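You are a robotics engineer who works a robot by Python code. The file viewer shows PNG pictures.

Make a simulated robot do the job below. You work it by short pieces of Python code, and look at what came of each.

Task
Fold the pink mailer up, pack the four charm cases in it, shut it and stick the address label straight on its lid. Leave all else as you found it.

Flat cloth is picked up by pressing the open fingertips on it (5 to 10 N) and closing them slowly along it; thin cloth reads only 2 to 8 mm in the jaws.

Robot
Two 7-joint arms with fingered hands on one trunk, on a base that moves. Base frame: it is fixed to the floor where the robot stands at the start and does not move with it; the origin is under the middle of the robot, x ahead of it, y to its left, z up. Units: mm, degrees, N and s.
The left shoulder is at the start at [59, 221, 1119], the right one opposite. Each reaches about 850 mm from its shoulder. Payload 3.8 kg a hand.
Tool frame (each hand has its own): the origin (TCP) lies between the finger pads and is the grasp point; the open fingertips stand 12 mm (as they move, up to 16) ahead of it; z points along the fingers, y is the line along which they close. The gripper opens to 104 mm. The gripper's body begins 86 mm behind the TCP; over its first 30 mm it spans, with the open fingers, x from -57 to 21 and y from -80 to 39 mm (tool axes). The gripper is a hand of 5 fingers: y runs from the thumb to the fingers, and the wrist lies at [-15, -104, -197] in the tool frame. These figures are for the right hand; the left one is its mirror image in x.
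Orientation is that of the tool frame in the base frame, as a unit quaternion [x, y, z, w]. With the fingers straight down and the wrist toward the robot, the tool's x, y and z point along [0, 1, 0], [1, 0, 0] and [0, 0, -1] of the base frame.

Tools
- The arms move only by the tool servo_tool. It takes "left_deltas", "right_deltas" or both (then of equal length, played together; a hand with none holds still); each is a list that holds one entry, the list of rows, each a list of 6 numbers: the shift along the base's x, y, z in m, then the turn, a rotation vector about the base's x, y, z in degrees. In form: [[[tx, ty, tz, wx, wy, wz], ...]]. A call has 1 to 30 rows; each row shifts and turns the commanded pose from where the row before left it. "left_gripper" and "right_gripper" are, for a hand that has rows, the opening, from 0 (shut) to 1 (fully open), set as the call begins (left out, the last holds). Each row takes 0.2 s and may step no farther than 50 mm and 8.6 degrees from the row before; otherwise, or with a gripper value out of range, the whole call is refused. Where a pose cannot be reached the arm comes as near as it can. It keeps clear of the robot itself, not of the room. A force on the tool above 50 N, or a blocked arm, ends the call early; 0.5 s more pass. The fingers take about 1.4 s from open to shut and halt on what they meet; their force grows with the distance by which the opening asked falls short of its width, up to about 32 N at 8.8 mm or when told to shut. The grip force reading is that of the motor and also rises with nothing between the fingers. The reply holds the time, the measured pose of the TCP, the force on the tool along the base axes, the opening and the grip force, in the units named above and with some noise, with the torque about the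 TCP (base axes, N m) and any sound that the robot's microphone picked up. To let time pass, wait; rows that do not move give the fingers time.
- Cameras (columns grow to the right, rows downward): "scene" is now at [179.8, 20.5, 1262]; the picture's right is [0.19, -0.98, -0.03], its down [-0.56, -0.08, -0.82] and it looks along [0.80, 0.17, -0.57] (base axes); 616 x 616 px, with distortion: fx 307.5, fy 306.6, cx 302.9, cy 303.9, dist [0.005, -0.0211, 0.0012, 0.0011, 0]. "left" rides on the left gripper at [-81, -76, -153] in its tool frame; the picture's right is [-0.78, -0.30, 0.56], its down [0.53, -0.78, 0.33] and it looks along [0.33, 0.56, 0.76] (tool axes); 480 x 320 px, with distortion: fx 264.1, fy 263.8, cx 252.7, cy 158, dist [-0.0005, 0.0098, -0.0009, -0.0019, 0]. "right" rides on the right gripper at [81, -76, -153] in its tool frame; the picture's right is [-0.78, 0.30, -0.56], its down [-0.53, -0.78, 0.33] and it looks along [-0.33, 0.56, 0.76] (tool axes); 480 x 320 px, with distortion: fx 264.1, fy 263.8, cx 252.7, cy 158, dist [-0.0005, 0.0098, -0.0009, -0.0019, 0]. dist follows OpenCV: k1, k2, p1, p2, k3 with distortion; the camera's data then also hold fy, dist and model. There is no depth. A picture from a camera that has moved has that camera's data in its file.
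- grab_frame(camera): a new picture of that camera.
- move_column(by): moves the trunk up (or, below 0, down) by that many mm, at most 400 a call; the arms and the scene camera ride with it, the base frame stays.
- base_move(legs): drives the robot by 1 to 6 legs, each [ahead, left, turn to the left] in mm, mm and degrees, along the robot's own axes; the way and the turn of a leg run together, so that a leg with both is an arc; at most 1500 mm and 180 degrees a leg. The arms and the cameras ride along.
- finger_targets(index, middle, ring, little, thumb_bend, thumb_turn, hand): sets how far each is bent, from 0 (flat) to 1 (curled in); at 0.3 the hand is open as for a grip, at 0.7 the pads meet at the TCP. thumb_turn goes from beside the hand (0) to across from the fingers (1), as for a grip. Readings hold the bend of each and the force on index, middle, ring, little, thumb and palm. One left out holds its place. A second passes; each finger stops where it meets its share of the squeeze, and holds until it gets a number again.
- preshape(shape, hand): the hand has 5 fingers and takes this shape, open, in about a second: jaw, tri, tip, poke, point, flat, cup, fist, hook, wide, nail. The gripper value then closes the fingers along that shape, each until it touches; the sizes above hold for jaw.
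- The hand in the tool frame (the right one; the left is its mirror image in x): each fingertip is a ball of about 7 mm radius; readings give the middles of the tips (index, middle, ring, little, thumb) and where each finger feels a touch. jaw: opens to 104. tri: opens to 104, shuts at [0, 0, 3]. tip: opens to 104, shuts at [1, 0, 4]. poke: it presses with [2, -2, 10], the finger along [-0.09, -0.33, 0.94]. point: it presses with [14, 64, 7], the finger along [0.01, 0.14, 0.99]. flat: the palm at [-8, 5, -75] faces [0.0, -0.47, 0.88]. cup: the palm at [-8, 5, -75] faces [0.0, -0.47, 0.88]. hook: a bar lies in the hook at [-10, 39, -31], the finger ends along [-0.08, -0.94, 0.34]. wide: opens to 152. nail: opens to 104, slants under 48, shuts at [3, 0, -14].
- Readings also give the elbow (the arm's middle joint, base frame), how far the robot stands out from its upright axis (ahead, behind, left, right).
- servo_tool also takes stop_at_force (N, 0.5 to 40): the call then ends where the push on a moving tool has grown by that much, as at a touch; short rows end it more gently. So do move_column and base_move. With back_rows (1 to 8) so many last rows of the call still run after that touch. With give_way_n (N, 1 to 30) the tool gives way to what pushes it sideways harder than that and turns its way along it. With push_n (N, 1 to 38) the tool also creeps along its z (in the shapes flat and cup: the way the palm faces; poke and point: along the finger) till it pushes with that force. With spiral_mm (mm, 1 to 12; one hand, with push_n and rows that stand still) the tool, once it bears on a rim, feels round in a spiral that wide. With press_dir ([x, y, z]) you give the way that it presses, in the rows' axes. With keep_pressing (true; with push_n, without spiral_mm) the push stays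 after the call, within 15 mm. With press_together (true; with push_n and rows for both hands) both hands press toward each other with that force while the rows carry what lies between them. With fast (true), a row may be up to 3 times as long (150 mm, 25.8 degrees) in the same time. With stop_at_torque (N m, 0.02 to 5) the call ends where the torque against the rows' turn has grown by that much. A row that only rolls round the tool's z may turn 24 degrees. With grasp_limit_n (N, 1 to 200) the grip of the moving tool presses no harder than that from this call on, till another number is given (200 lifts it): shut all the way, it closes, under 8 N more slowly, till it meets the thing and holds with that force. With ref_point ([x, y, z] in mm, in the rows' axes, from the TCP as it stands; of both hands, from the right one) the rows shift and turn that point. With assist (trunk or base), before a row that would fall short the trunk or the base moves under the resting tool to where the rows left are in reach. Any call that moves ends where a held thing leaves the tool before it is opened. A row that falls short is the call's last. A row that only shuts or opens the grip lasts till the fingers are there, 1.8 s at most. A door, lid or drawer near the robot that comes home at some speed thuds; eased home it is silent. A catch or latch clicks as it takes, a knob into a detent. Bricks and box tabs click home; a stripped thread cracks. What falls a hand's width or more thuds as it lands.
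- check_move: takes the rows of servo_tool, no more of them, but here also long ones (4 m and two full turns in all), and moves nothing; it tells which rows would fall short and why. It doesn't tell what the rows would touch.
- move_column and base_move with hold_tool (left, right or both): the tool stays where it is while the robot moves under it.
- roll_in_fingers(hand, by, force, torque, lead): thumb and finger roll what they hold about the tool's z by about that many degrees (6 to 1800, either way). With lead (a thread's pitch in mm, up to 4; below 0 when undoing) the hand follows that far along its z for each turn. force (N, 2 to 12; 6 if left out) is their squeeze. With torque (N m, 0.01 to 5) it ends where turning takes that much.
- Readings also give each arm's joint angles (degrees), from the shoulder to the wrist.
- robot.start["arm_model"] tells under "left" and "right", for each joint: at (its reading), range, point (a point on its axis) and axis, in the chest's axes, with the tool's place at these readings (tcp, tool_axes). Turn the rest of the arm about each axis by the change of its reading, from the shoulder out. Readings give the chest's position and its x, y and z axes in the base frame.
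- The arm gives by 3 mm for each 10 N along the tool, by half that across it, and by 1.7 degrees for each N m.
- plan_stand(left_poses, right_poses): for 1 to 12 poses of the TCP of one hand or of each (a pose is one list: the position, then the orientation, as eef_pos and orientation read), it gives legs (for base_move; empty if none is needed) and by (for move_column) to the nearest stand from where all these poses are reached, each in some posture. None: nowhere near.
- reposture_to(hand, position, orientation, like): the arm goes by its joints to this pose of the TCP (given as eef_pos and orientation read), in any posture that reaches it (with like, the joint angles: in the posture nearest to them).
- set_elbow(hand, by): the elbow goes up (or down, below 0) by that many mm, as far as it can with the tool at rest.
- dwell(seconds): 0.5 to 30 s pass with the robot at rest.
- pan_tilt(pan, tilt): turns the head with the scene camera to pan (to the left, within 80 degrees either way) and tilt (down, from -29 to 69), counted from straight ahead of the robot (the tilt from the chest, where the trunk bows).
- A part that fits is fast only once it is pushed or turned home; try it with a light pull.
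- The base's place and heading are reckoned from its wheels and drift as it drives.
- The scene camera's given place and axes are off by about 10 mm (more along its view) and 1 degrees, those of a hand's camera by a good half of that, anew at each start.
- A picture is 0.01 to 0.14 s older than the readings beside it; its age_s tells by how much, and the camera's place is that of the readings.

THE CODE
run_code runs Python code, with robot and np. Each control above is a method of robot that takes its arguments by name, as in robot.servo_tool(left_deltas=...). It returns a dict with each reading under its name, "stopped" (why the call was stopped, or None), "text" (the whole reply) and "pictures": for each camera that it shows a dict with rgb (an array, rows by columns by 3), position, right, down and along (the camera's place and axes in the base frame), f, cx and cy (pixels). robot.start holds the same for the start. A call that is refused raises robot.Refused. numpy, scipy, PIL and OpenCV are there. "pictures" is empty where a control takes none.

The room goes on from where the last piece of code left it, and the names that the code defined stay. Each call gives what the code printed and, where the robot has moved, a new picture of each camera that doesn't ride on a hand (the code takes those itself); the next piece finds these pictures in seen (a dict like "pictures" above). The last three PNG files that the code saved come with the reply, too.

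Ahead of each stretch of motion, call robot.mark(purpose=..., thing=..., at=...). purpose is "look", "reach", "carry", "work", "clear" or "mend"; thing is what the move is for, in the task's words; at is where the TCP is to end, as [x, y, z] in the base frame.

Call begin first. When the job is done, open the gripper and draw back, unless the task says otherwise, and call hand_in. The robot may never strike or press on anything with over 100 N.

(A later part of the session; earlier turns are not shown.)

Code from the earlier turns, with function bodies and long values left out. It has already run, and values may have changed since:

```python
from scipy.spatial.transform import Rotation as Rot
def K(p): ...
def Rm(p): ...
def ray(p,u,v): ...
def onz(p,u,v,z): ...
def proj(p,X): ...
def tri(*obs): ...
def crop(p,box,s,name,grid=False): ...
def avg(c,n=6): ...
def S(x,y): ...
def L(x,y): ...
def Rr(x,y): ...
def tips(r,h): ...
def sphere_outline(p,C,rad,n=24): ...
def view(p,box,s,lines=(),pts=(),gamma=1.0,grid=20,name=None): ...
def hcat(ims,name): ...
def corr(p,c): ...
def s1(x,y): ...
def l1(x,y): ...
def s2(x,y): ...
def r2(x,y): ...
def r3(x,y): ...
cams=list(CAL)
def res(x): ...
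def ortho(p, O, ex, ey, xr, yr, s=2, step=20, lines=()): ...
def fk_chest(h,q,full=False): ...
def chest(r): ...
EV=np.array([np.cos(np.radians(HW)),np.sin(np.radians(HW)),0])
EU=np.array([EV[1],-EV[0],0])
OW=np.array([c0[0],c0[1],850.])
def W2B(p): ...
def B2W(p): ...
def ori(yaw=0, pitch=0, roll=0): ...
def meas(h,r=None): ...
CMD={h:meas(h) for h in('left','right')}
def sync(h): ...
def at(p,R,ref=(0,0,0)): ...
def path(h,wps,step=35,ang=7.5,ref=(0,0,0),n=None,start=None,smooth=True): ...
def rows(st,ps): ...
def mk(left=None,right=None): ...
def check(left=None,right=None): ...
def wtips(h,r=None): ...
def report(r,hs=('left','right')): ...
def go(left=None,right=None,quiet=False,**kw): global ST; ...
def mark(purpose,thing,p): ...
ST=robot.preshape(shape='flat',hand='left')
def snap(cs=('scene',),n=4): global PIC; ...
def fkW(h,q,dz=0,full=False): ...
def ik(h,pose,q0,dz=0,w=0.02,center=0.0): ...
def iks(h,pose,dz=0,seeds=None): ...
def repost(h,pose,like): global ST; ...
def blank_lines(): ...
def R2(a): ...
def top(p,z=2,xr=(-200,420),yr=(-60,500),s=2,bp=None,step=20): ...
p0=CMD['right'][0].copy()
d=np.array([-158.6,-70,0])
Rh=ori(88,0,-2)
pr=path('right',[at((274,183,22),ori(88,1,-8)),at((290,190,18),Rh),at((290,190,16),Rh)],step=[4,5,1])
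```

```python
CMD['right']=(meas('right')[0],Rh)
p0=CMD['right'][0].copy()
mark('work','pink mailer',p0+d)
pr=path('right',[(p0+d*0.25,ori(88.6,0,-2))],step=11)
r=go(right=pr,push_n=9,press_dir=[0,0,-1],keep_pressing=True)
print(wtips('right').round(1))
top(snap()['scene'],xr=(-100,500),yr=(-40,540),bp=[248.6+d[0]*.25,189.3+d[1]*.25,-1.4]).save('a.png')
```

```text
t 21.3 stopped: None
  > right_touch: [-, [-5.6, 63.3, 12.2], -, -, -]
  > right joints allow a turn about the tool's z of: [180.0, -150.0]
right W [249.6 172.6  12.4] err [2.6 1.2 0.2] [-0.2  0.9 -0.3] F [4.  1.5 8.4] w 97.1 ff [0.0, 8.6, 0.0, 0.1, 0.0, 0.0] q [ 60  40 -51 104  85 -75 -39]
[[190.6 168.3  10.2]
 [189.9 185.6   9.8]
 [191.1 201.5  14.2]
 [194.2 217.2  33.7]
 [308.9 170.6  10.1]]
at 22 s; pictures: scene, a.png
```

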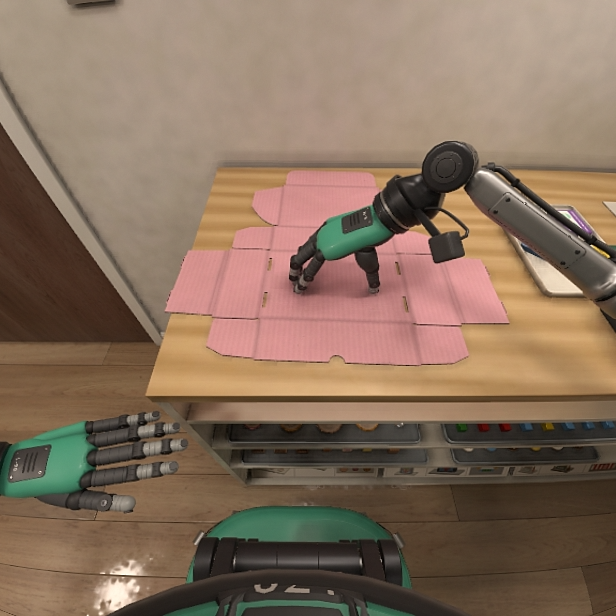

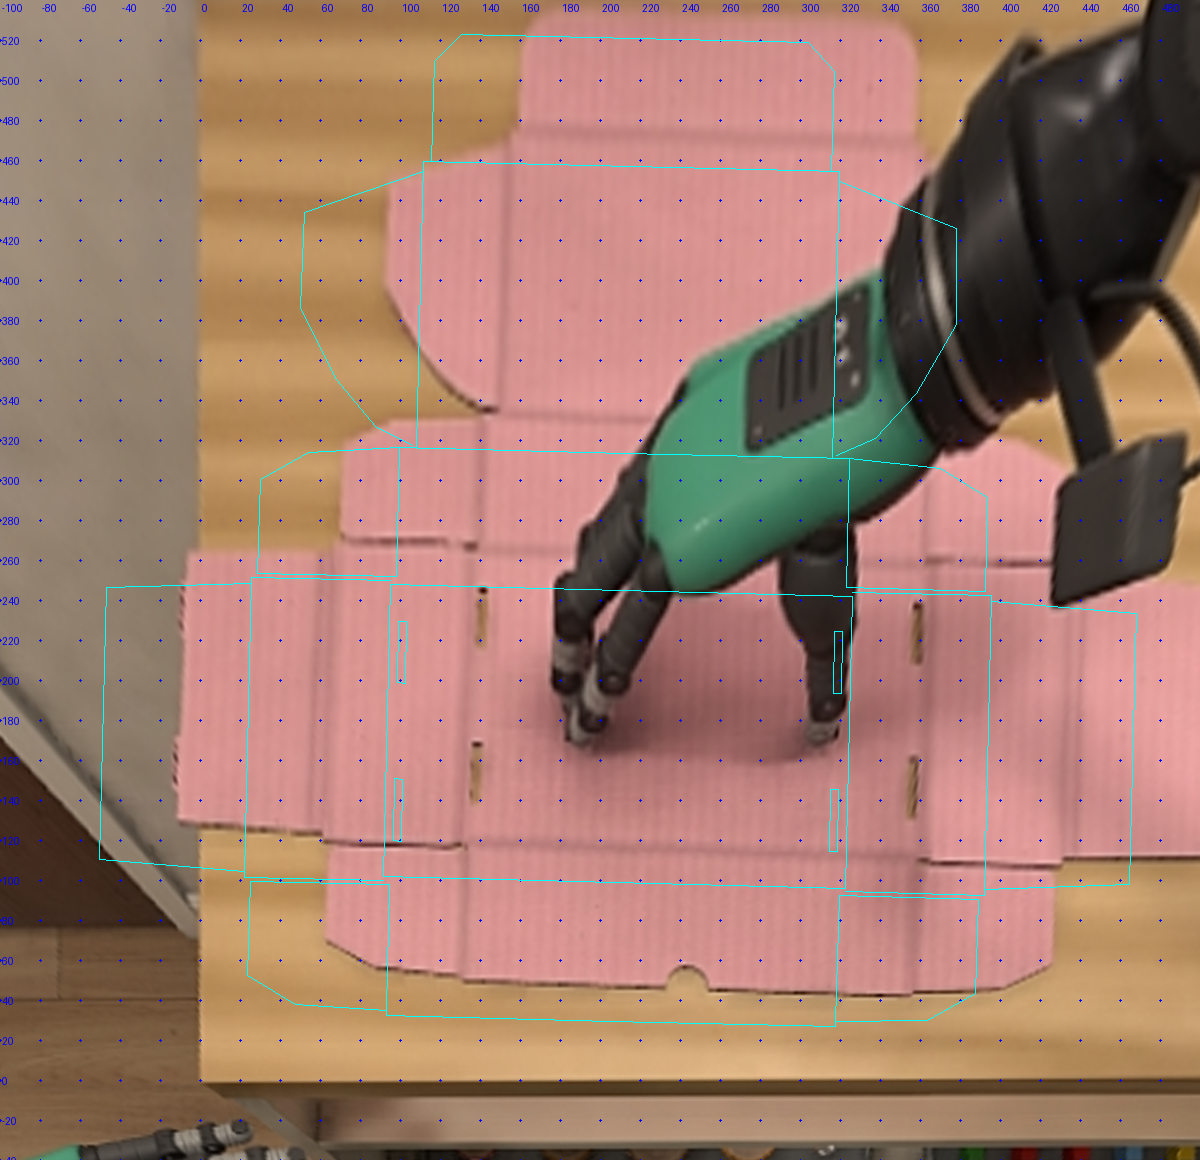

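```python
mark('mend','pink mailer',(250,173,-4))
ST=robot.preshape(shape='wide',hand='right');sync('right');report(ST,['right'])
print(wtips('right').round(1),ST['right_fingertips'],ST['right_bend'])
view(snap()['scene'],(240,120,480,330),5,name='a.png',gamma=.7)
view(snap(['right'])['right'],(0,0,480,320),2,name='b.png',gamma=.7)
```

```text
t 22.7 stopped: None
right W [250.3 172.1   8.2] err [0. 0. 0.] [0. 0. 0.] F [-1.   0.5  0.2] w 149.7 ff [0.0, 0.1, 0.1, 0.0, 0.0, 0.0] q [ 60  40 -52 104  85 -76 -39]
[[168.7 167.7  22.1]
 [168.8 185.8  20.6]
 [170.  202.2  23.6]
 [178.1 216.7  41.4]
 [333.9 170.2  21.2]] [[6.1, 81.5, -14.0], [-11.9, 81.8, -12.0], [-28.4, 81.0, -14.6], [-43.6, 73.3, -32.0], [-0.5, -83.6, -13.0]] [0.15, 0.16, 0.15, 0.06, 0.0, 1.0]
at 23 s; pictures: scene, a.png, b.png
```

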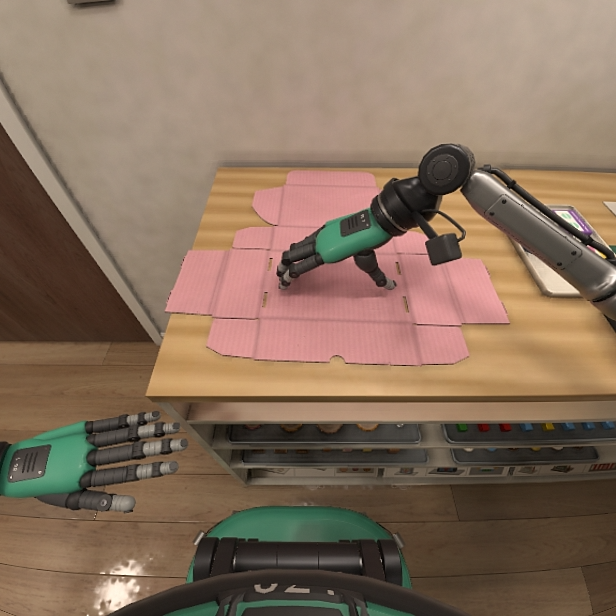

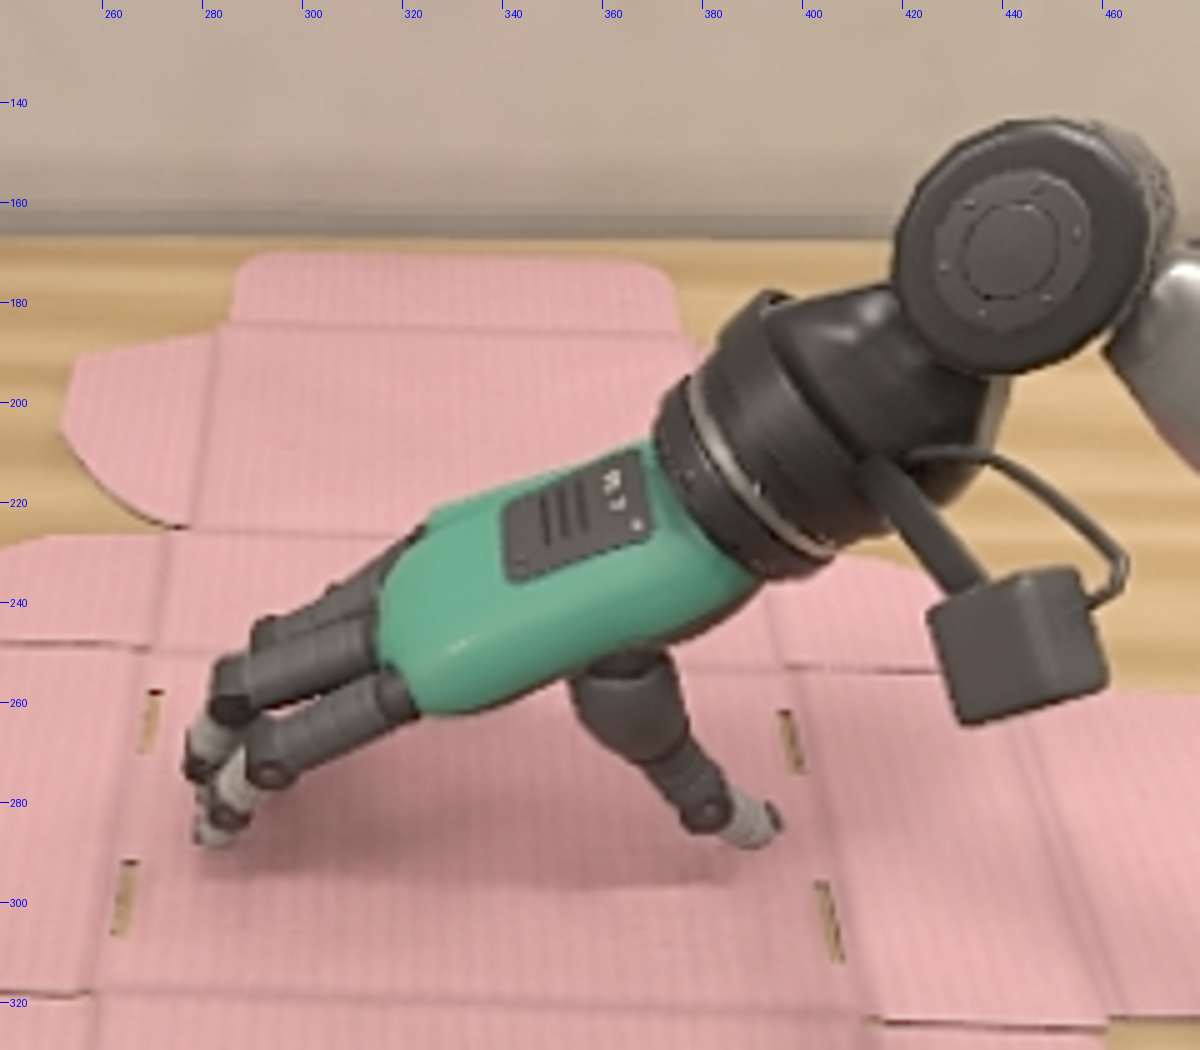

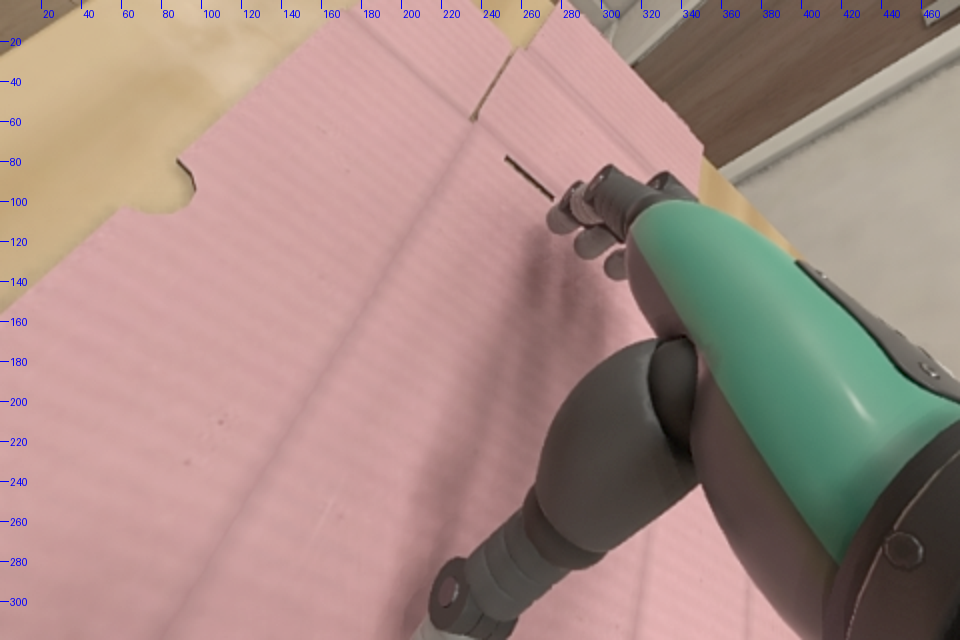

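```python
Rw=Rot.from_euler('y',1.0,degrees=True).as_matrix()@CMD['right'][1]
p0=CMD['right'][0]+[0,0,-10.5]
print((p0+np.array(ST['right_fingertips'])@Rw.T).round(1))
mark('work','pink mailer',p0+d)
go(right=path('right',[(p0,Rw)],step=5),quiet=True)
pr=path('right',[(p0,Rw)],n=3)+path('right',[(p0+d*0.15,Rw)],step=9)
r=go(right=pr,push_n=7,press_dir=[0,0,-1],keep_pressing=True)
print(wtips('right').round(1))
top(snap()['scene'],xr=(-100,500),yr=(-40,540),bp=[248.6+d[0]*.15,189.3+d[1]*.15,-2]).save('a.png')
```

```text
[[168.9 167.7  13. ]
 [169.  185.8  11.5]
 [170.3 202.2  14.5]
 [178.7 216.7  32.1]
 [334.1 170.2   9.2]]
t 25.4 stopped: None
  > right_touch: [-, [-8.1, 87.3, -7.2], -, -, [0.2, -83.8, -9.8]]
  > right joints allow a turn about the tool's z of: [110.0, -150.0]
right W [225.7 162.5  -5.1] err [-0.8  0.9 -2.8] [0.3 0.  0.1] F [2.9 0.8 7.6] w 151.8 ff [0.0, 4.2, 0.0, 0.0, 3.4, 0.0] q [ 59  37 -53 104  82 -73 -37]
[[143.7 158.3  11.2]
 [142.  175.3  11.4]
 [143.2 191.6  14.8]
 [149.7 209.   35.5]
 [310.1 160.    9.6]]
at 25 s; pictures: scene, a.png
```

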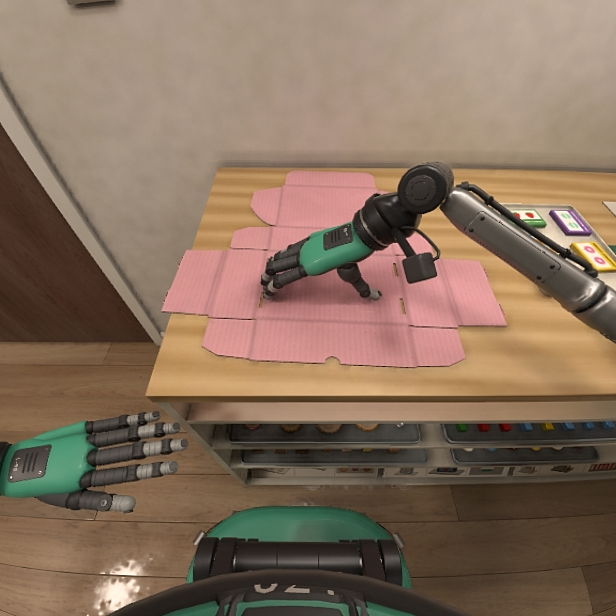

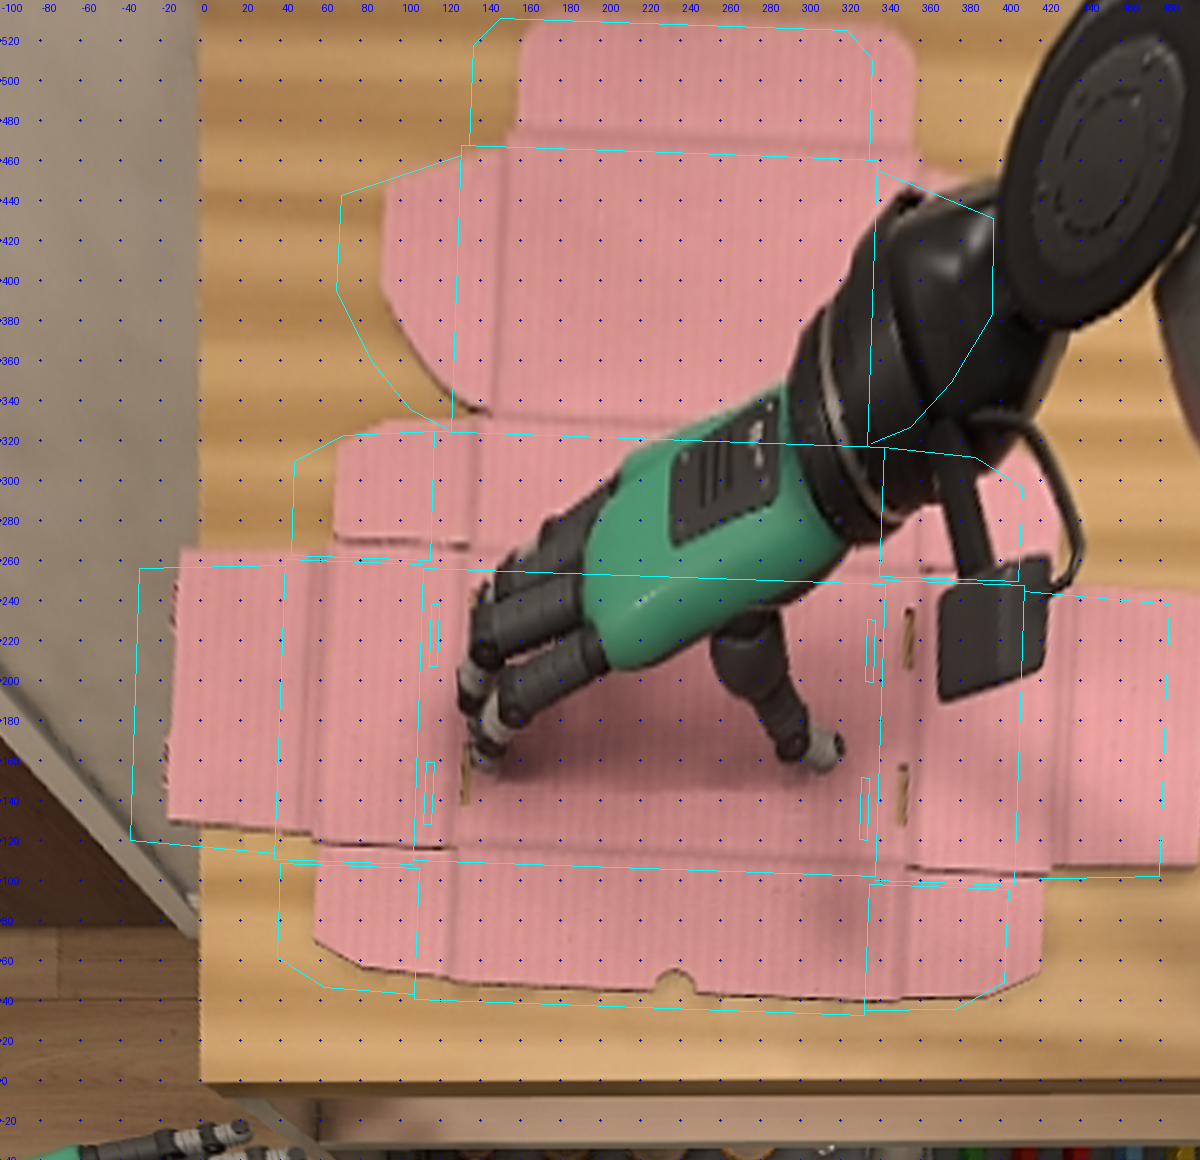

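```python
mark('mend','pink mailer',(226,162,-8))
ST=robot.finger_targets(hand='right',index=0.0,middle=0.03,ring=0.0);report(ST,['right'])
print(wtips('right').round(1),ST['right_fingertips'],ST['right_bend'])
view(snap()['scene'],(200,120,440,330),5,name='a.png',gamma=.7)
```

```text
t 26.7 stopped: None
  > left_mean force: [0.03, 0.08, -0.15]
  > right_mean force: [0.83, -1.72, 5.35]
  > right_touch: [-, -, -, -, [-0.8, -85.0, -11.4]]
right W [226.2 159.4  -8. ] err [-0.3 -2.2 -5.7] [ 0.2 -0.6  0.2] F [0.6 0.6 5. ] w 166.2 ff [0.0, 0.1, 0.0, 0.0, 4.7, 0.0] q [ 59  37 -54 105  81 -73 -37]
[[129.9 148.8  17.5]
 [126.9 173.1   9.6]
 [130.4 194.3  16.8]
 [149.6 205.9  31.8]
 [311.8 158.    8.2]] [[11.9, 96.2, -25.0], [-12.1, 99.7, -16.4], [-33.5, 96.7, -23.0], [-45.9, 77.8, -37.8], [-0.8, -85.5, -16.9]] [0.0, 0.05, 0.01, 0.0, 0.0, 1.0]
at 27 s; pictures: scene, a.png
```

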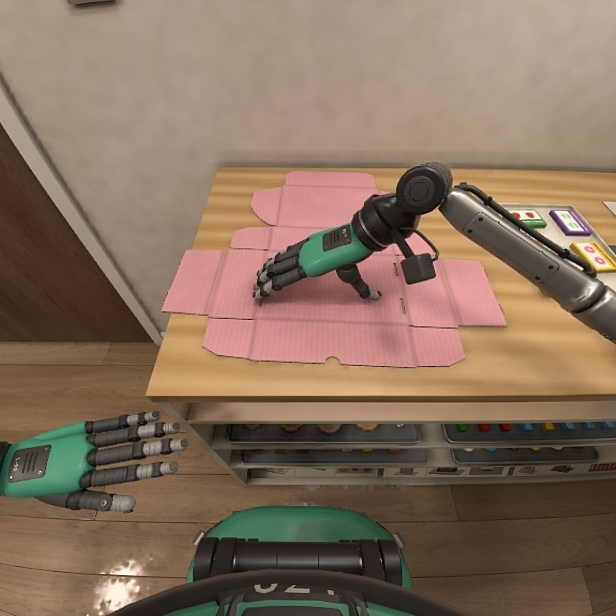

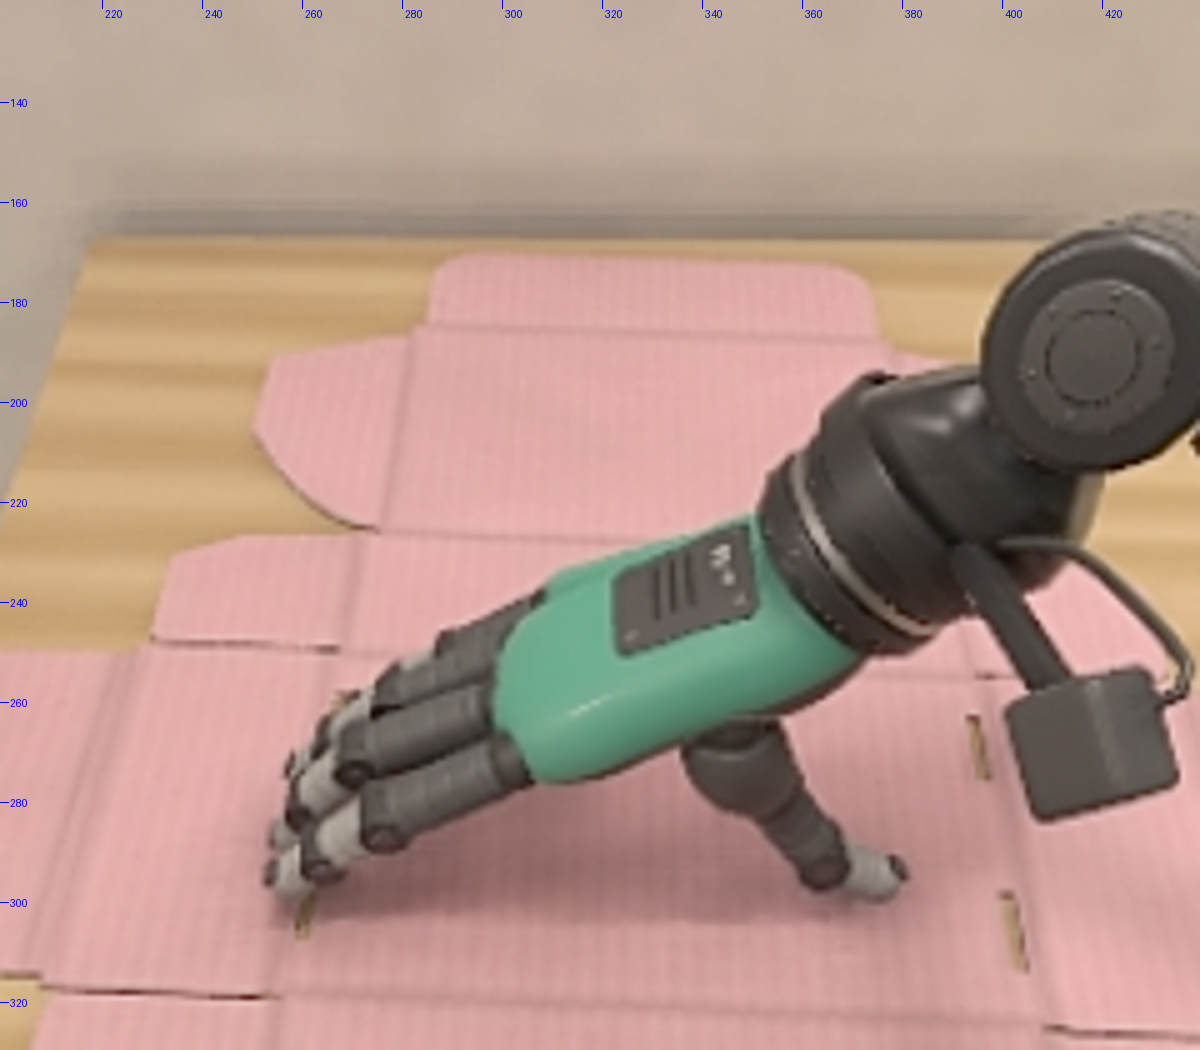

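```python
Rz=lambda a:Rot.from_euler('z',a,degrees=True).as_matrix()
Ry=lambda a:Rot.from_euler('y',a,degrees=True).as_matrix()
Rx=lambda a:Rot.from_euler('x',a,degrees=True).as_matrix()
CMD['right']=(meas('right')[0],Rw)
p0=CMD['right'][0].copy();d=np.array([-152.4,-67.8,0])
mark('work','pink mailer',p0+d)
pr=path('right',[(p0+d*0.16,Rz(.5)@Ry(-.4)@Rw)],step=7)
r=go(right=pr,push_n=7,press_dir=[0,0,-1],keep_pressing=True)
print(wtips('right').round(1))
top(snap()['scene'],xr=(-100,500),yr=(-40,540),bp=[243.5+d[0]*.16,187+d[1]*.16,-2.1]).save('a.png')
```

```text
t 27.9 stopped: None
  > right_touch: [-, -, -, -, [-0.8, -85.0, -10.2]]
  > right joints allow a turn about the tool's z of: [110.0, -150.0]
right W [202.7 150.6  -8.6] err [ 0.9  2.  -0.6] [-0.  -1.1  0.3] F [1.7 0.3 5.2] w 166.3 ff [0.0, 0.2, 0.0, 0.1, 5.0, 0.0] q [ 60  34 -56 105  79 -74 -33]
[[106.2 139.1  15.4]
 [ 99.9 162.    9. ]
 [106.2 182.5  15.1]
 [125.1 196.4  29.8]
 [288.1 150.    9. ]]
at 28 s; pictures: scene, a.png
```

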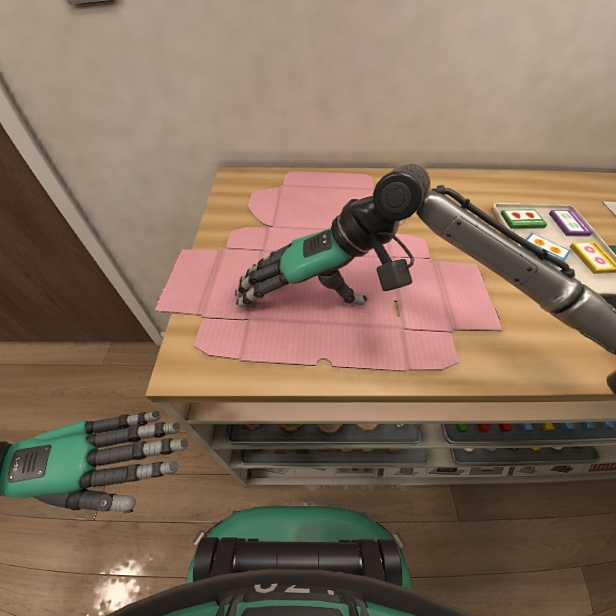

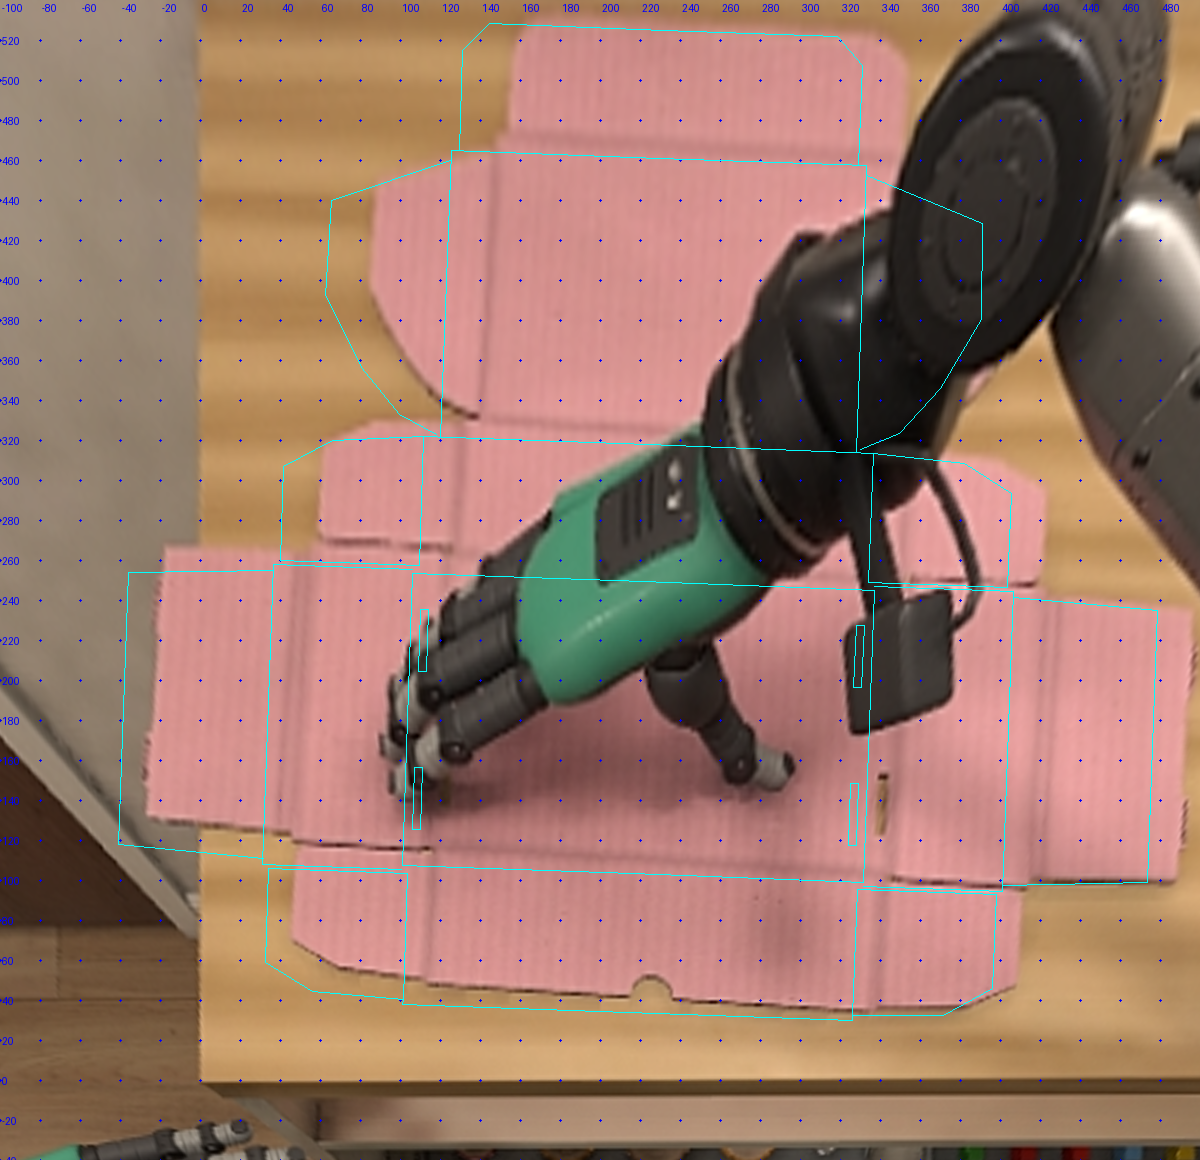

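```python
sync('right');sync('left')
Rp=ori(-65,88)
pl=path('left',[at((-105,-50,-60),ori(-72,45)),at((-90,90,-8),ori(-66,78)),at((-58,176,1),Rp)],step=[35,35,28])
Rh=ori(90,1,-10)
pr=path('right',[at((204,150,25),ori(89,1,-4)),at((170,135,40),Rh)],step=[12,5],n=len(pl))
check(pl,pr)
pinch=at((-14,196,1),Rp)
check(pl+path('left',[pinch,at((-157,133,3),Rp)],start=pl[-1]))
```

```text
CHECK every row is in reach
left fingertips at the last pose, as now bent (base frame): [[569.0, 676.0, 947.0], [589.0, 686.0, 959.0], [605.0, 702.0, 951.0], [617.0, 722.0, 927.0], [529.0, 683.0, 911.0]]
right fingertips at the last pose, as now bent (base frame): [[546.0, 530.0, 913.0], [568.0, 540.0, 912.0], [589.0, 537.0, 920.0], [602.0, 519.0, 936.0], [583.0, 353.0, 902.0]]
CHECK every row is in reach
left fingertips at the last pose, as now bent (base frame): [[514.0, 769.0, 949.0], [534.0, 779.0, 961.0], [549.0, 795.0, 953.0], [562.0, 814.0, 929.0], [474.0, 776.0, 913.0]]
at 28 s; pictures: scene
```

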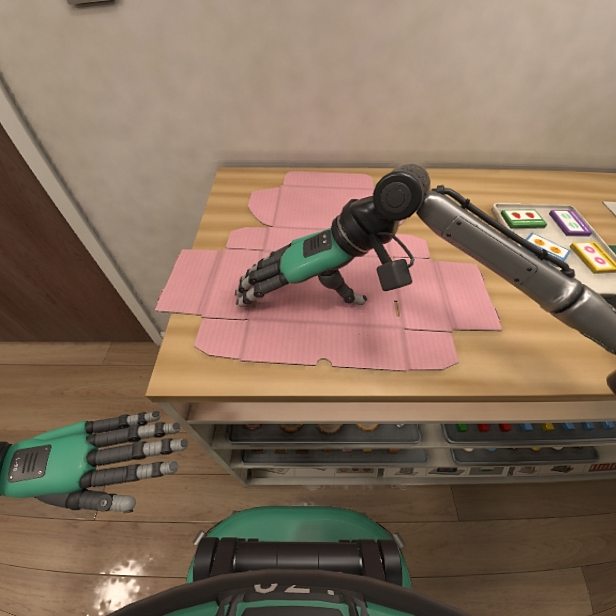

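```python
mark('mend','pink mailer',pinch[0])
ST=robot.preshape(shape='jaw',hand='left')
pr=path('right',[at((203,150,30),ori(89,1,-4))],n=2);pr+=path('right',[at((170,135,45),Rh)],start=pr[-1],n=len(pl)-2)
r=go(pl,pr,left_gripper=0.35,right_gripper=0.42)
print(wtips('left').round(1),wtips('right').round(1),ST['left_fingertips'])
snap(cams);top(PIC['scene'],xr=(-200,500),yr=(-40,540),bp=[233,183,-3.7]).save('a.png');view(PIC['left'],(0,0,480,320),2,name='b.png')
```

```text
t 31.5 stopped: None
  > left joints allow a turn about the tool's z of: [80.0, -210.0]
  > right joints allow a turn about the tool's z of: [100.0, -170.0]
left W [-60.  178.4   4. ] err [-2.   2.4  3. ] [-0.2 -0.  -0.1] F [ 1.1 -0.   0.3] w 37.7 ff [0.0, 0.0, 0.0, 0.1, 0.0, 0.0] q [ 18  13  22  67 134 -96 -98]
right W [167.  135.2  42.4] err [-3.   0.2 -2.6] [-0.   0.7  0.1] F [ 0.6  0.2 -0.2] w 63.7 ff [0.0, 0.0, 0.1, 0.1, 0.0, 0.1] q [ 62  33 -55 115  72 -73 -26]
[[-52.6 174.4  28.9]
 [-60.6 190.1  29.5]
 [-70.6 203.5  29.8]
 [-87.7 212.5  31.9]
 [-58.3 179.  -21.5]] [[127.4 129.8  38.5]
 [128.4 147.3  41.6]
 [127.4 161.4  47.9]
 [125.7 173.9  63.4]
 [206.5 136.   38.2]] [[-6.8, 25.0, 4.1], [10.8, 25.7, 3.4], [27.1, 25.9, 0.0], [42.5, 27.6, -11.8], [-0.1, -25.4, 2.7]]
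at 32 s; pictures: scene, a.png, b.png
```

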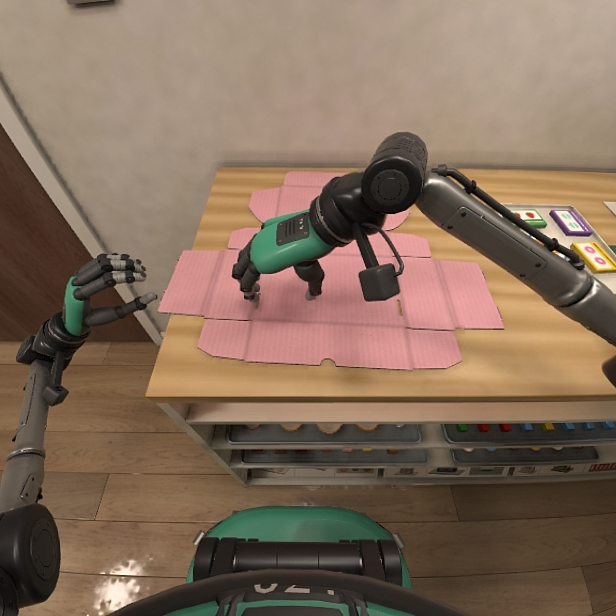

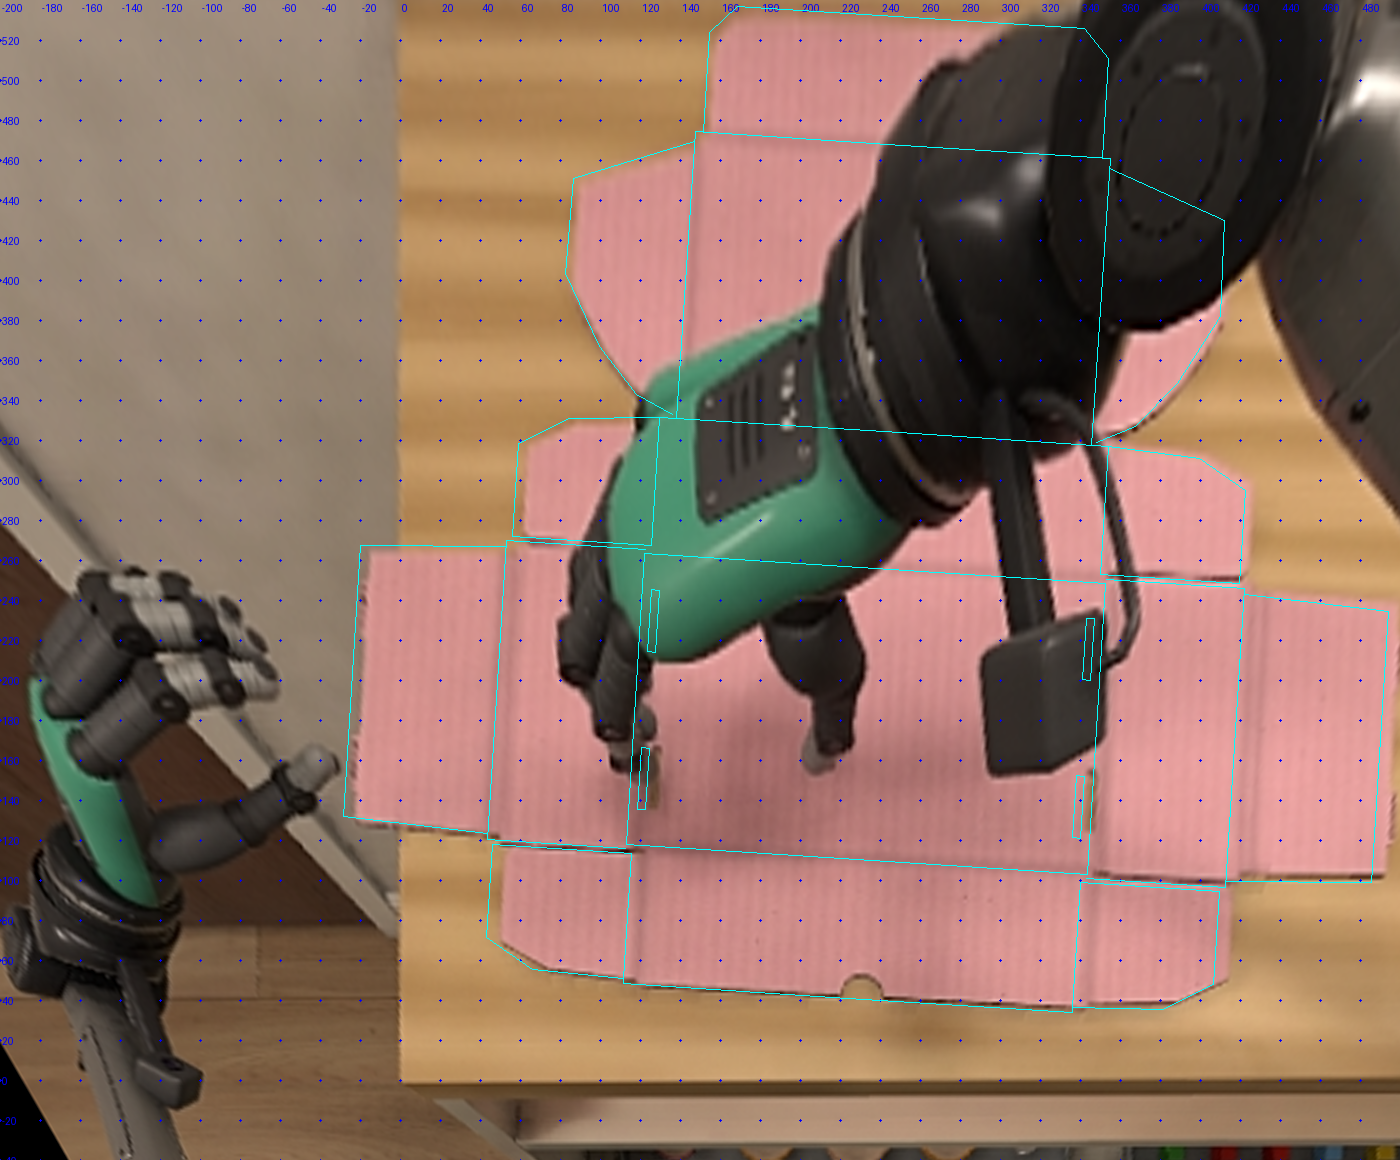

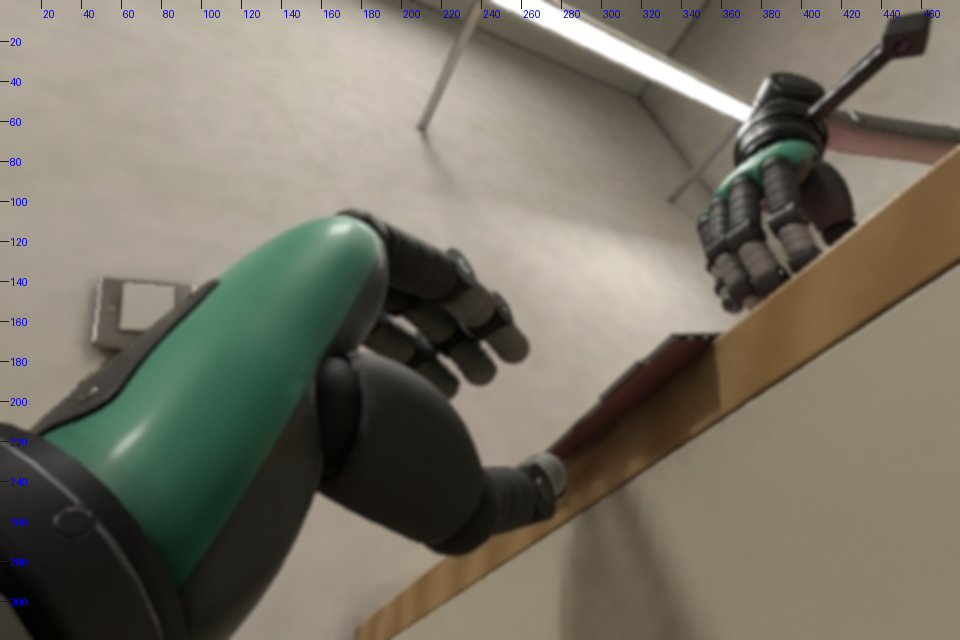

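```python
sync('left');sync('right')
pinch=at((-13.5,192,1.5),Rp)
mark('reach','pink mailer',pinch[0])
go(path('left',[at((-25,188,1.5),Rp),pinch],step=[16,6]))
r=go(path('left',[pinch],n=1),left_gripper=0,grasp_limit_n=20)
print(wtips('left').round(1),ST['left_grasp_force'])
snap(cams);view(PIC['left'],(0,0,480,320),2,name='b.png',gamma=.7)
```

```text
t 33.0 stopped: None
  > left_touch: [-, -, -, -, [-3.4, -28.5, 11.9]]
  > left joints allow a turn about the tool's z of: [80.0, -130.0]
left W [-13.6 189.5  -0.2] err [-0.1 -2.5 -1.7] [-0.1  0.2  0.1] F [-6. -2.  0.] w 36.0 ff [0.0, 0.1, 0.0, 0.0, 5.8, 0.0] q [  17   12   16   70  135  -90 -102]
t 35.2 stopped: None
  > left_mean force: [-2.02, 6.06, -0.95]
  > left_touch: [[-8.3, 2.9, 3.6], [11.6, 2.3, 2.9], [26.3, 2.4, 7.1], -, [1.2, -2.8, 3.3]]
  > right_mean force: [0.08, 0.09, -0.08]
  > left joints allow a turn about the tool's z of: [80.0, -130.0]
left W [-14.  191.1  -0.4] err [-0.5 -0.9 -1.9] [-0.1  0.1  0.1] F [-5.5  0.7  2.1] w 1.6 ff [12.6, 3.2, 3.6, 0.0, 20.4, 0.0] q [  17   12   16   70  135  -90 -102]
[[ -7.1 184.8   6.4]
 [-15.8 202.3   7.6]
 [-25.6 216.    2.7]
 [-43.1 224.4   5.1]
 [-13.  194.2  -6.1]] 20.4
at 35 s; pictures: scene, b.png
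```

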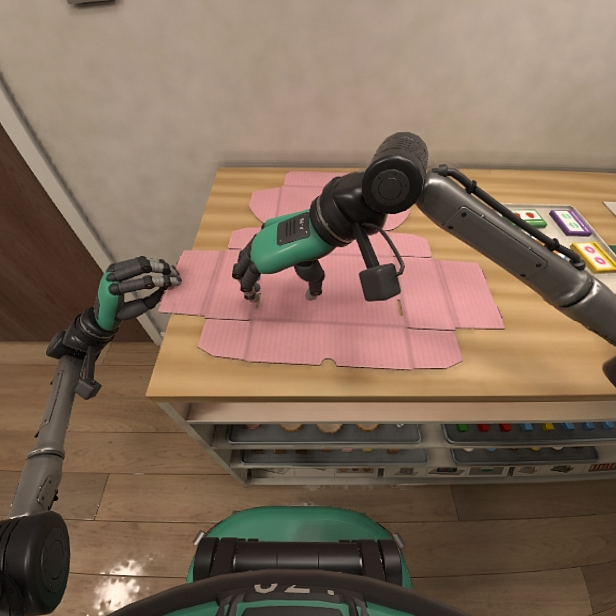

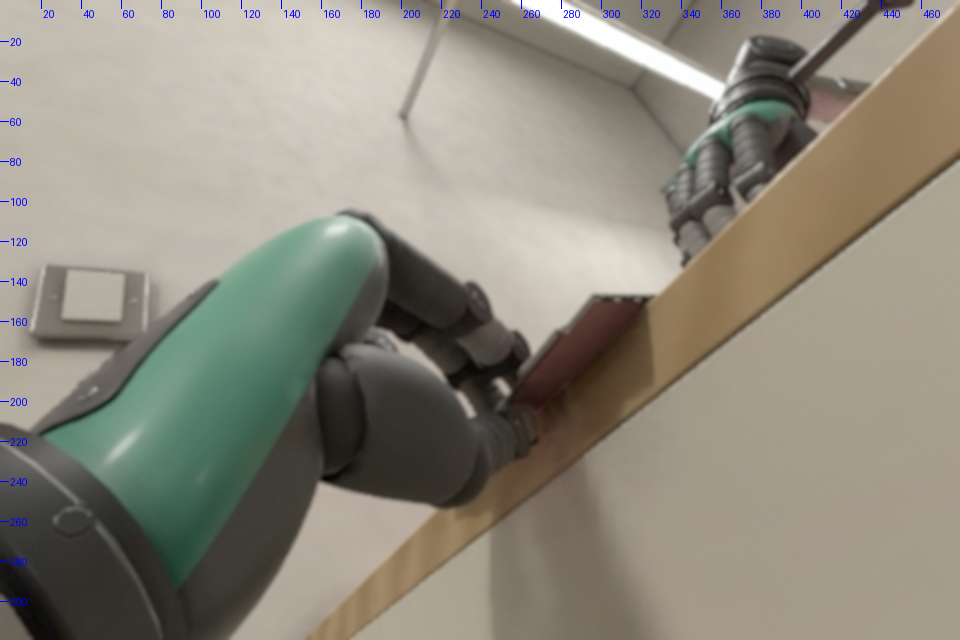

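```python
p0=CMD['left'][0].copy();pT=np.array([-160.5,114,2.0]);
mark('work','pink mailer',pT)
pl=path('left',[(p0+[-10,-2,0.5],Rp),(p0+(pT-p0)*.75,Rz(2.5)@Rp)],step=[6,14])
r=go(pl)
print(wtips('left').round(1),ST['left_grasp_force'])
snap(cams);top(PIC['scene'],xr=(-200,500),yr=(-60,520),bp=[127,136,-.8]).save('a.png');view(PIC['left'],(0,0,480,320),2,name='b.png',gamma=.7)
```

```text
t 37.6 stopped: None
  > left_touch: [[-6.8, 1.7, 3.4], [11.5, 1.9, 2.7], [23.7, 2.2, 7.0], -, [1.1, -0.9, 2.4]]
  > left joints allow a turn about the tool's z of: [70.0, -130.0]
left W [-120.5  133.5    0.8] err [ 3.3 -0.  -1.1] [ 0.  -0.   0.1] F [-0.1  0.1  0.6] w 0.5 ff [8.1, 2.0, 1.7, 0.0, 11.2, 0.1] q [ 10  19  26  69 142 -99 -98]
[[-112.8  128.9    7.3]
 [-122.8  144.5    8.8]
 [-133.8  158.2    3.7]
 [-151.   165.5    6.3]
 [-119.5  134.9   -6.1]] 13.7
at 38 s; pictures: scene, a.png, b.png
```

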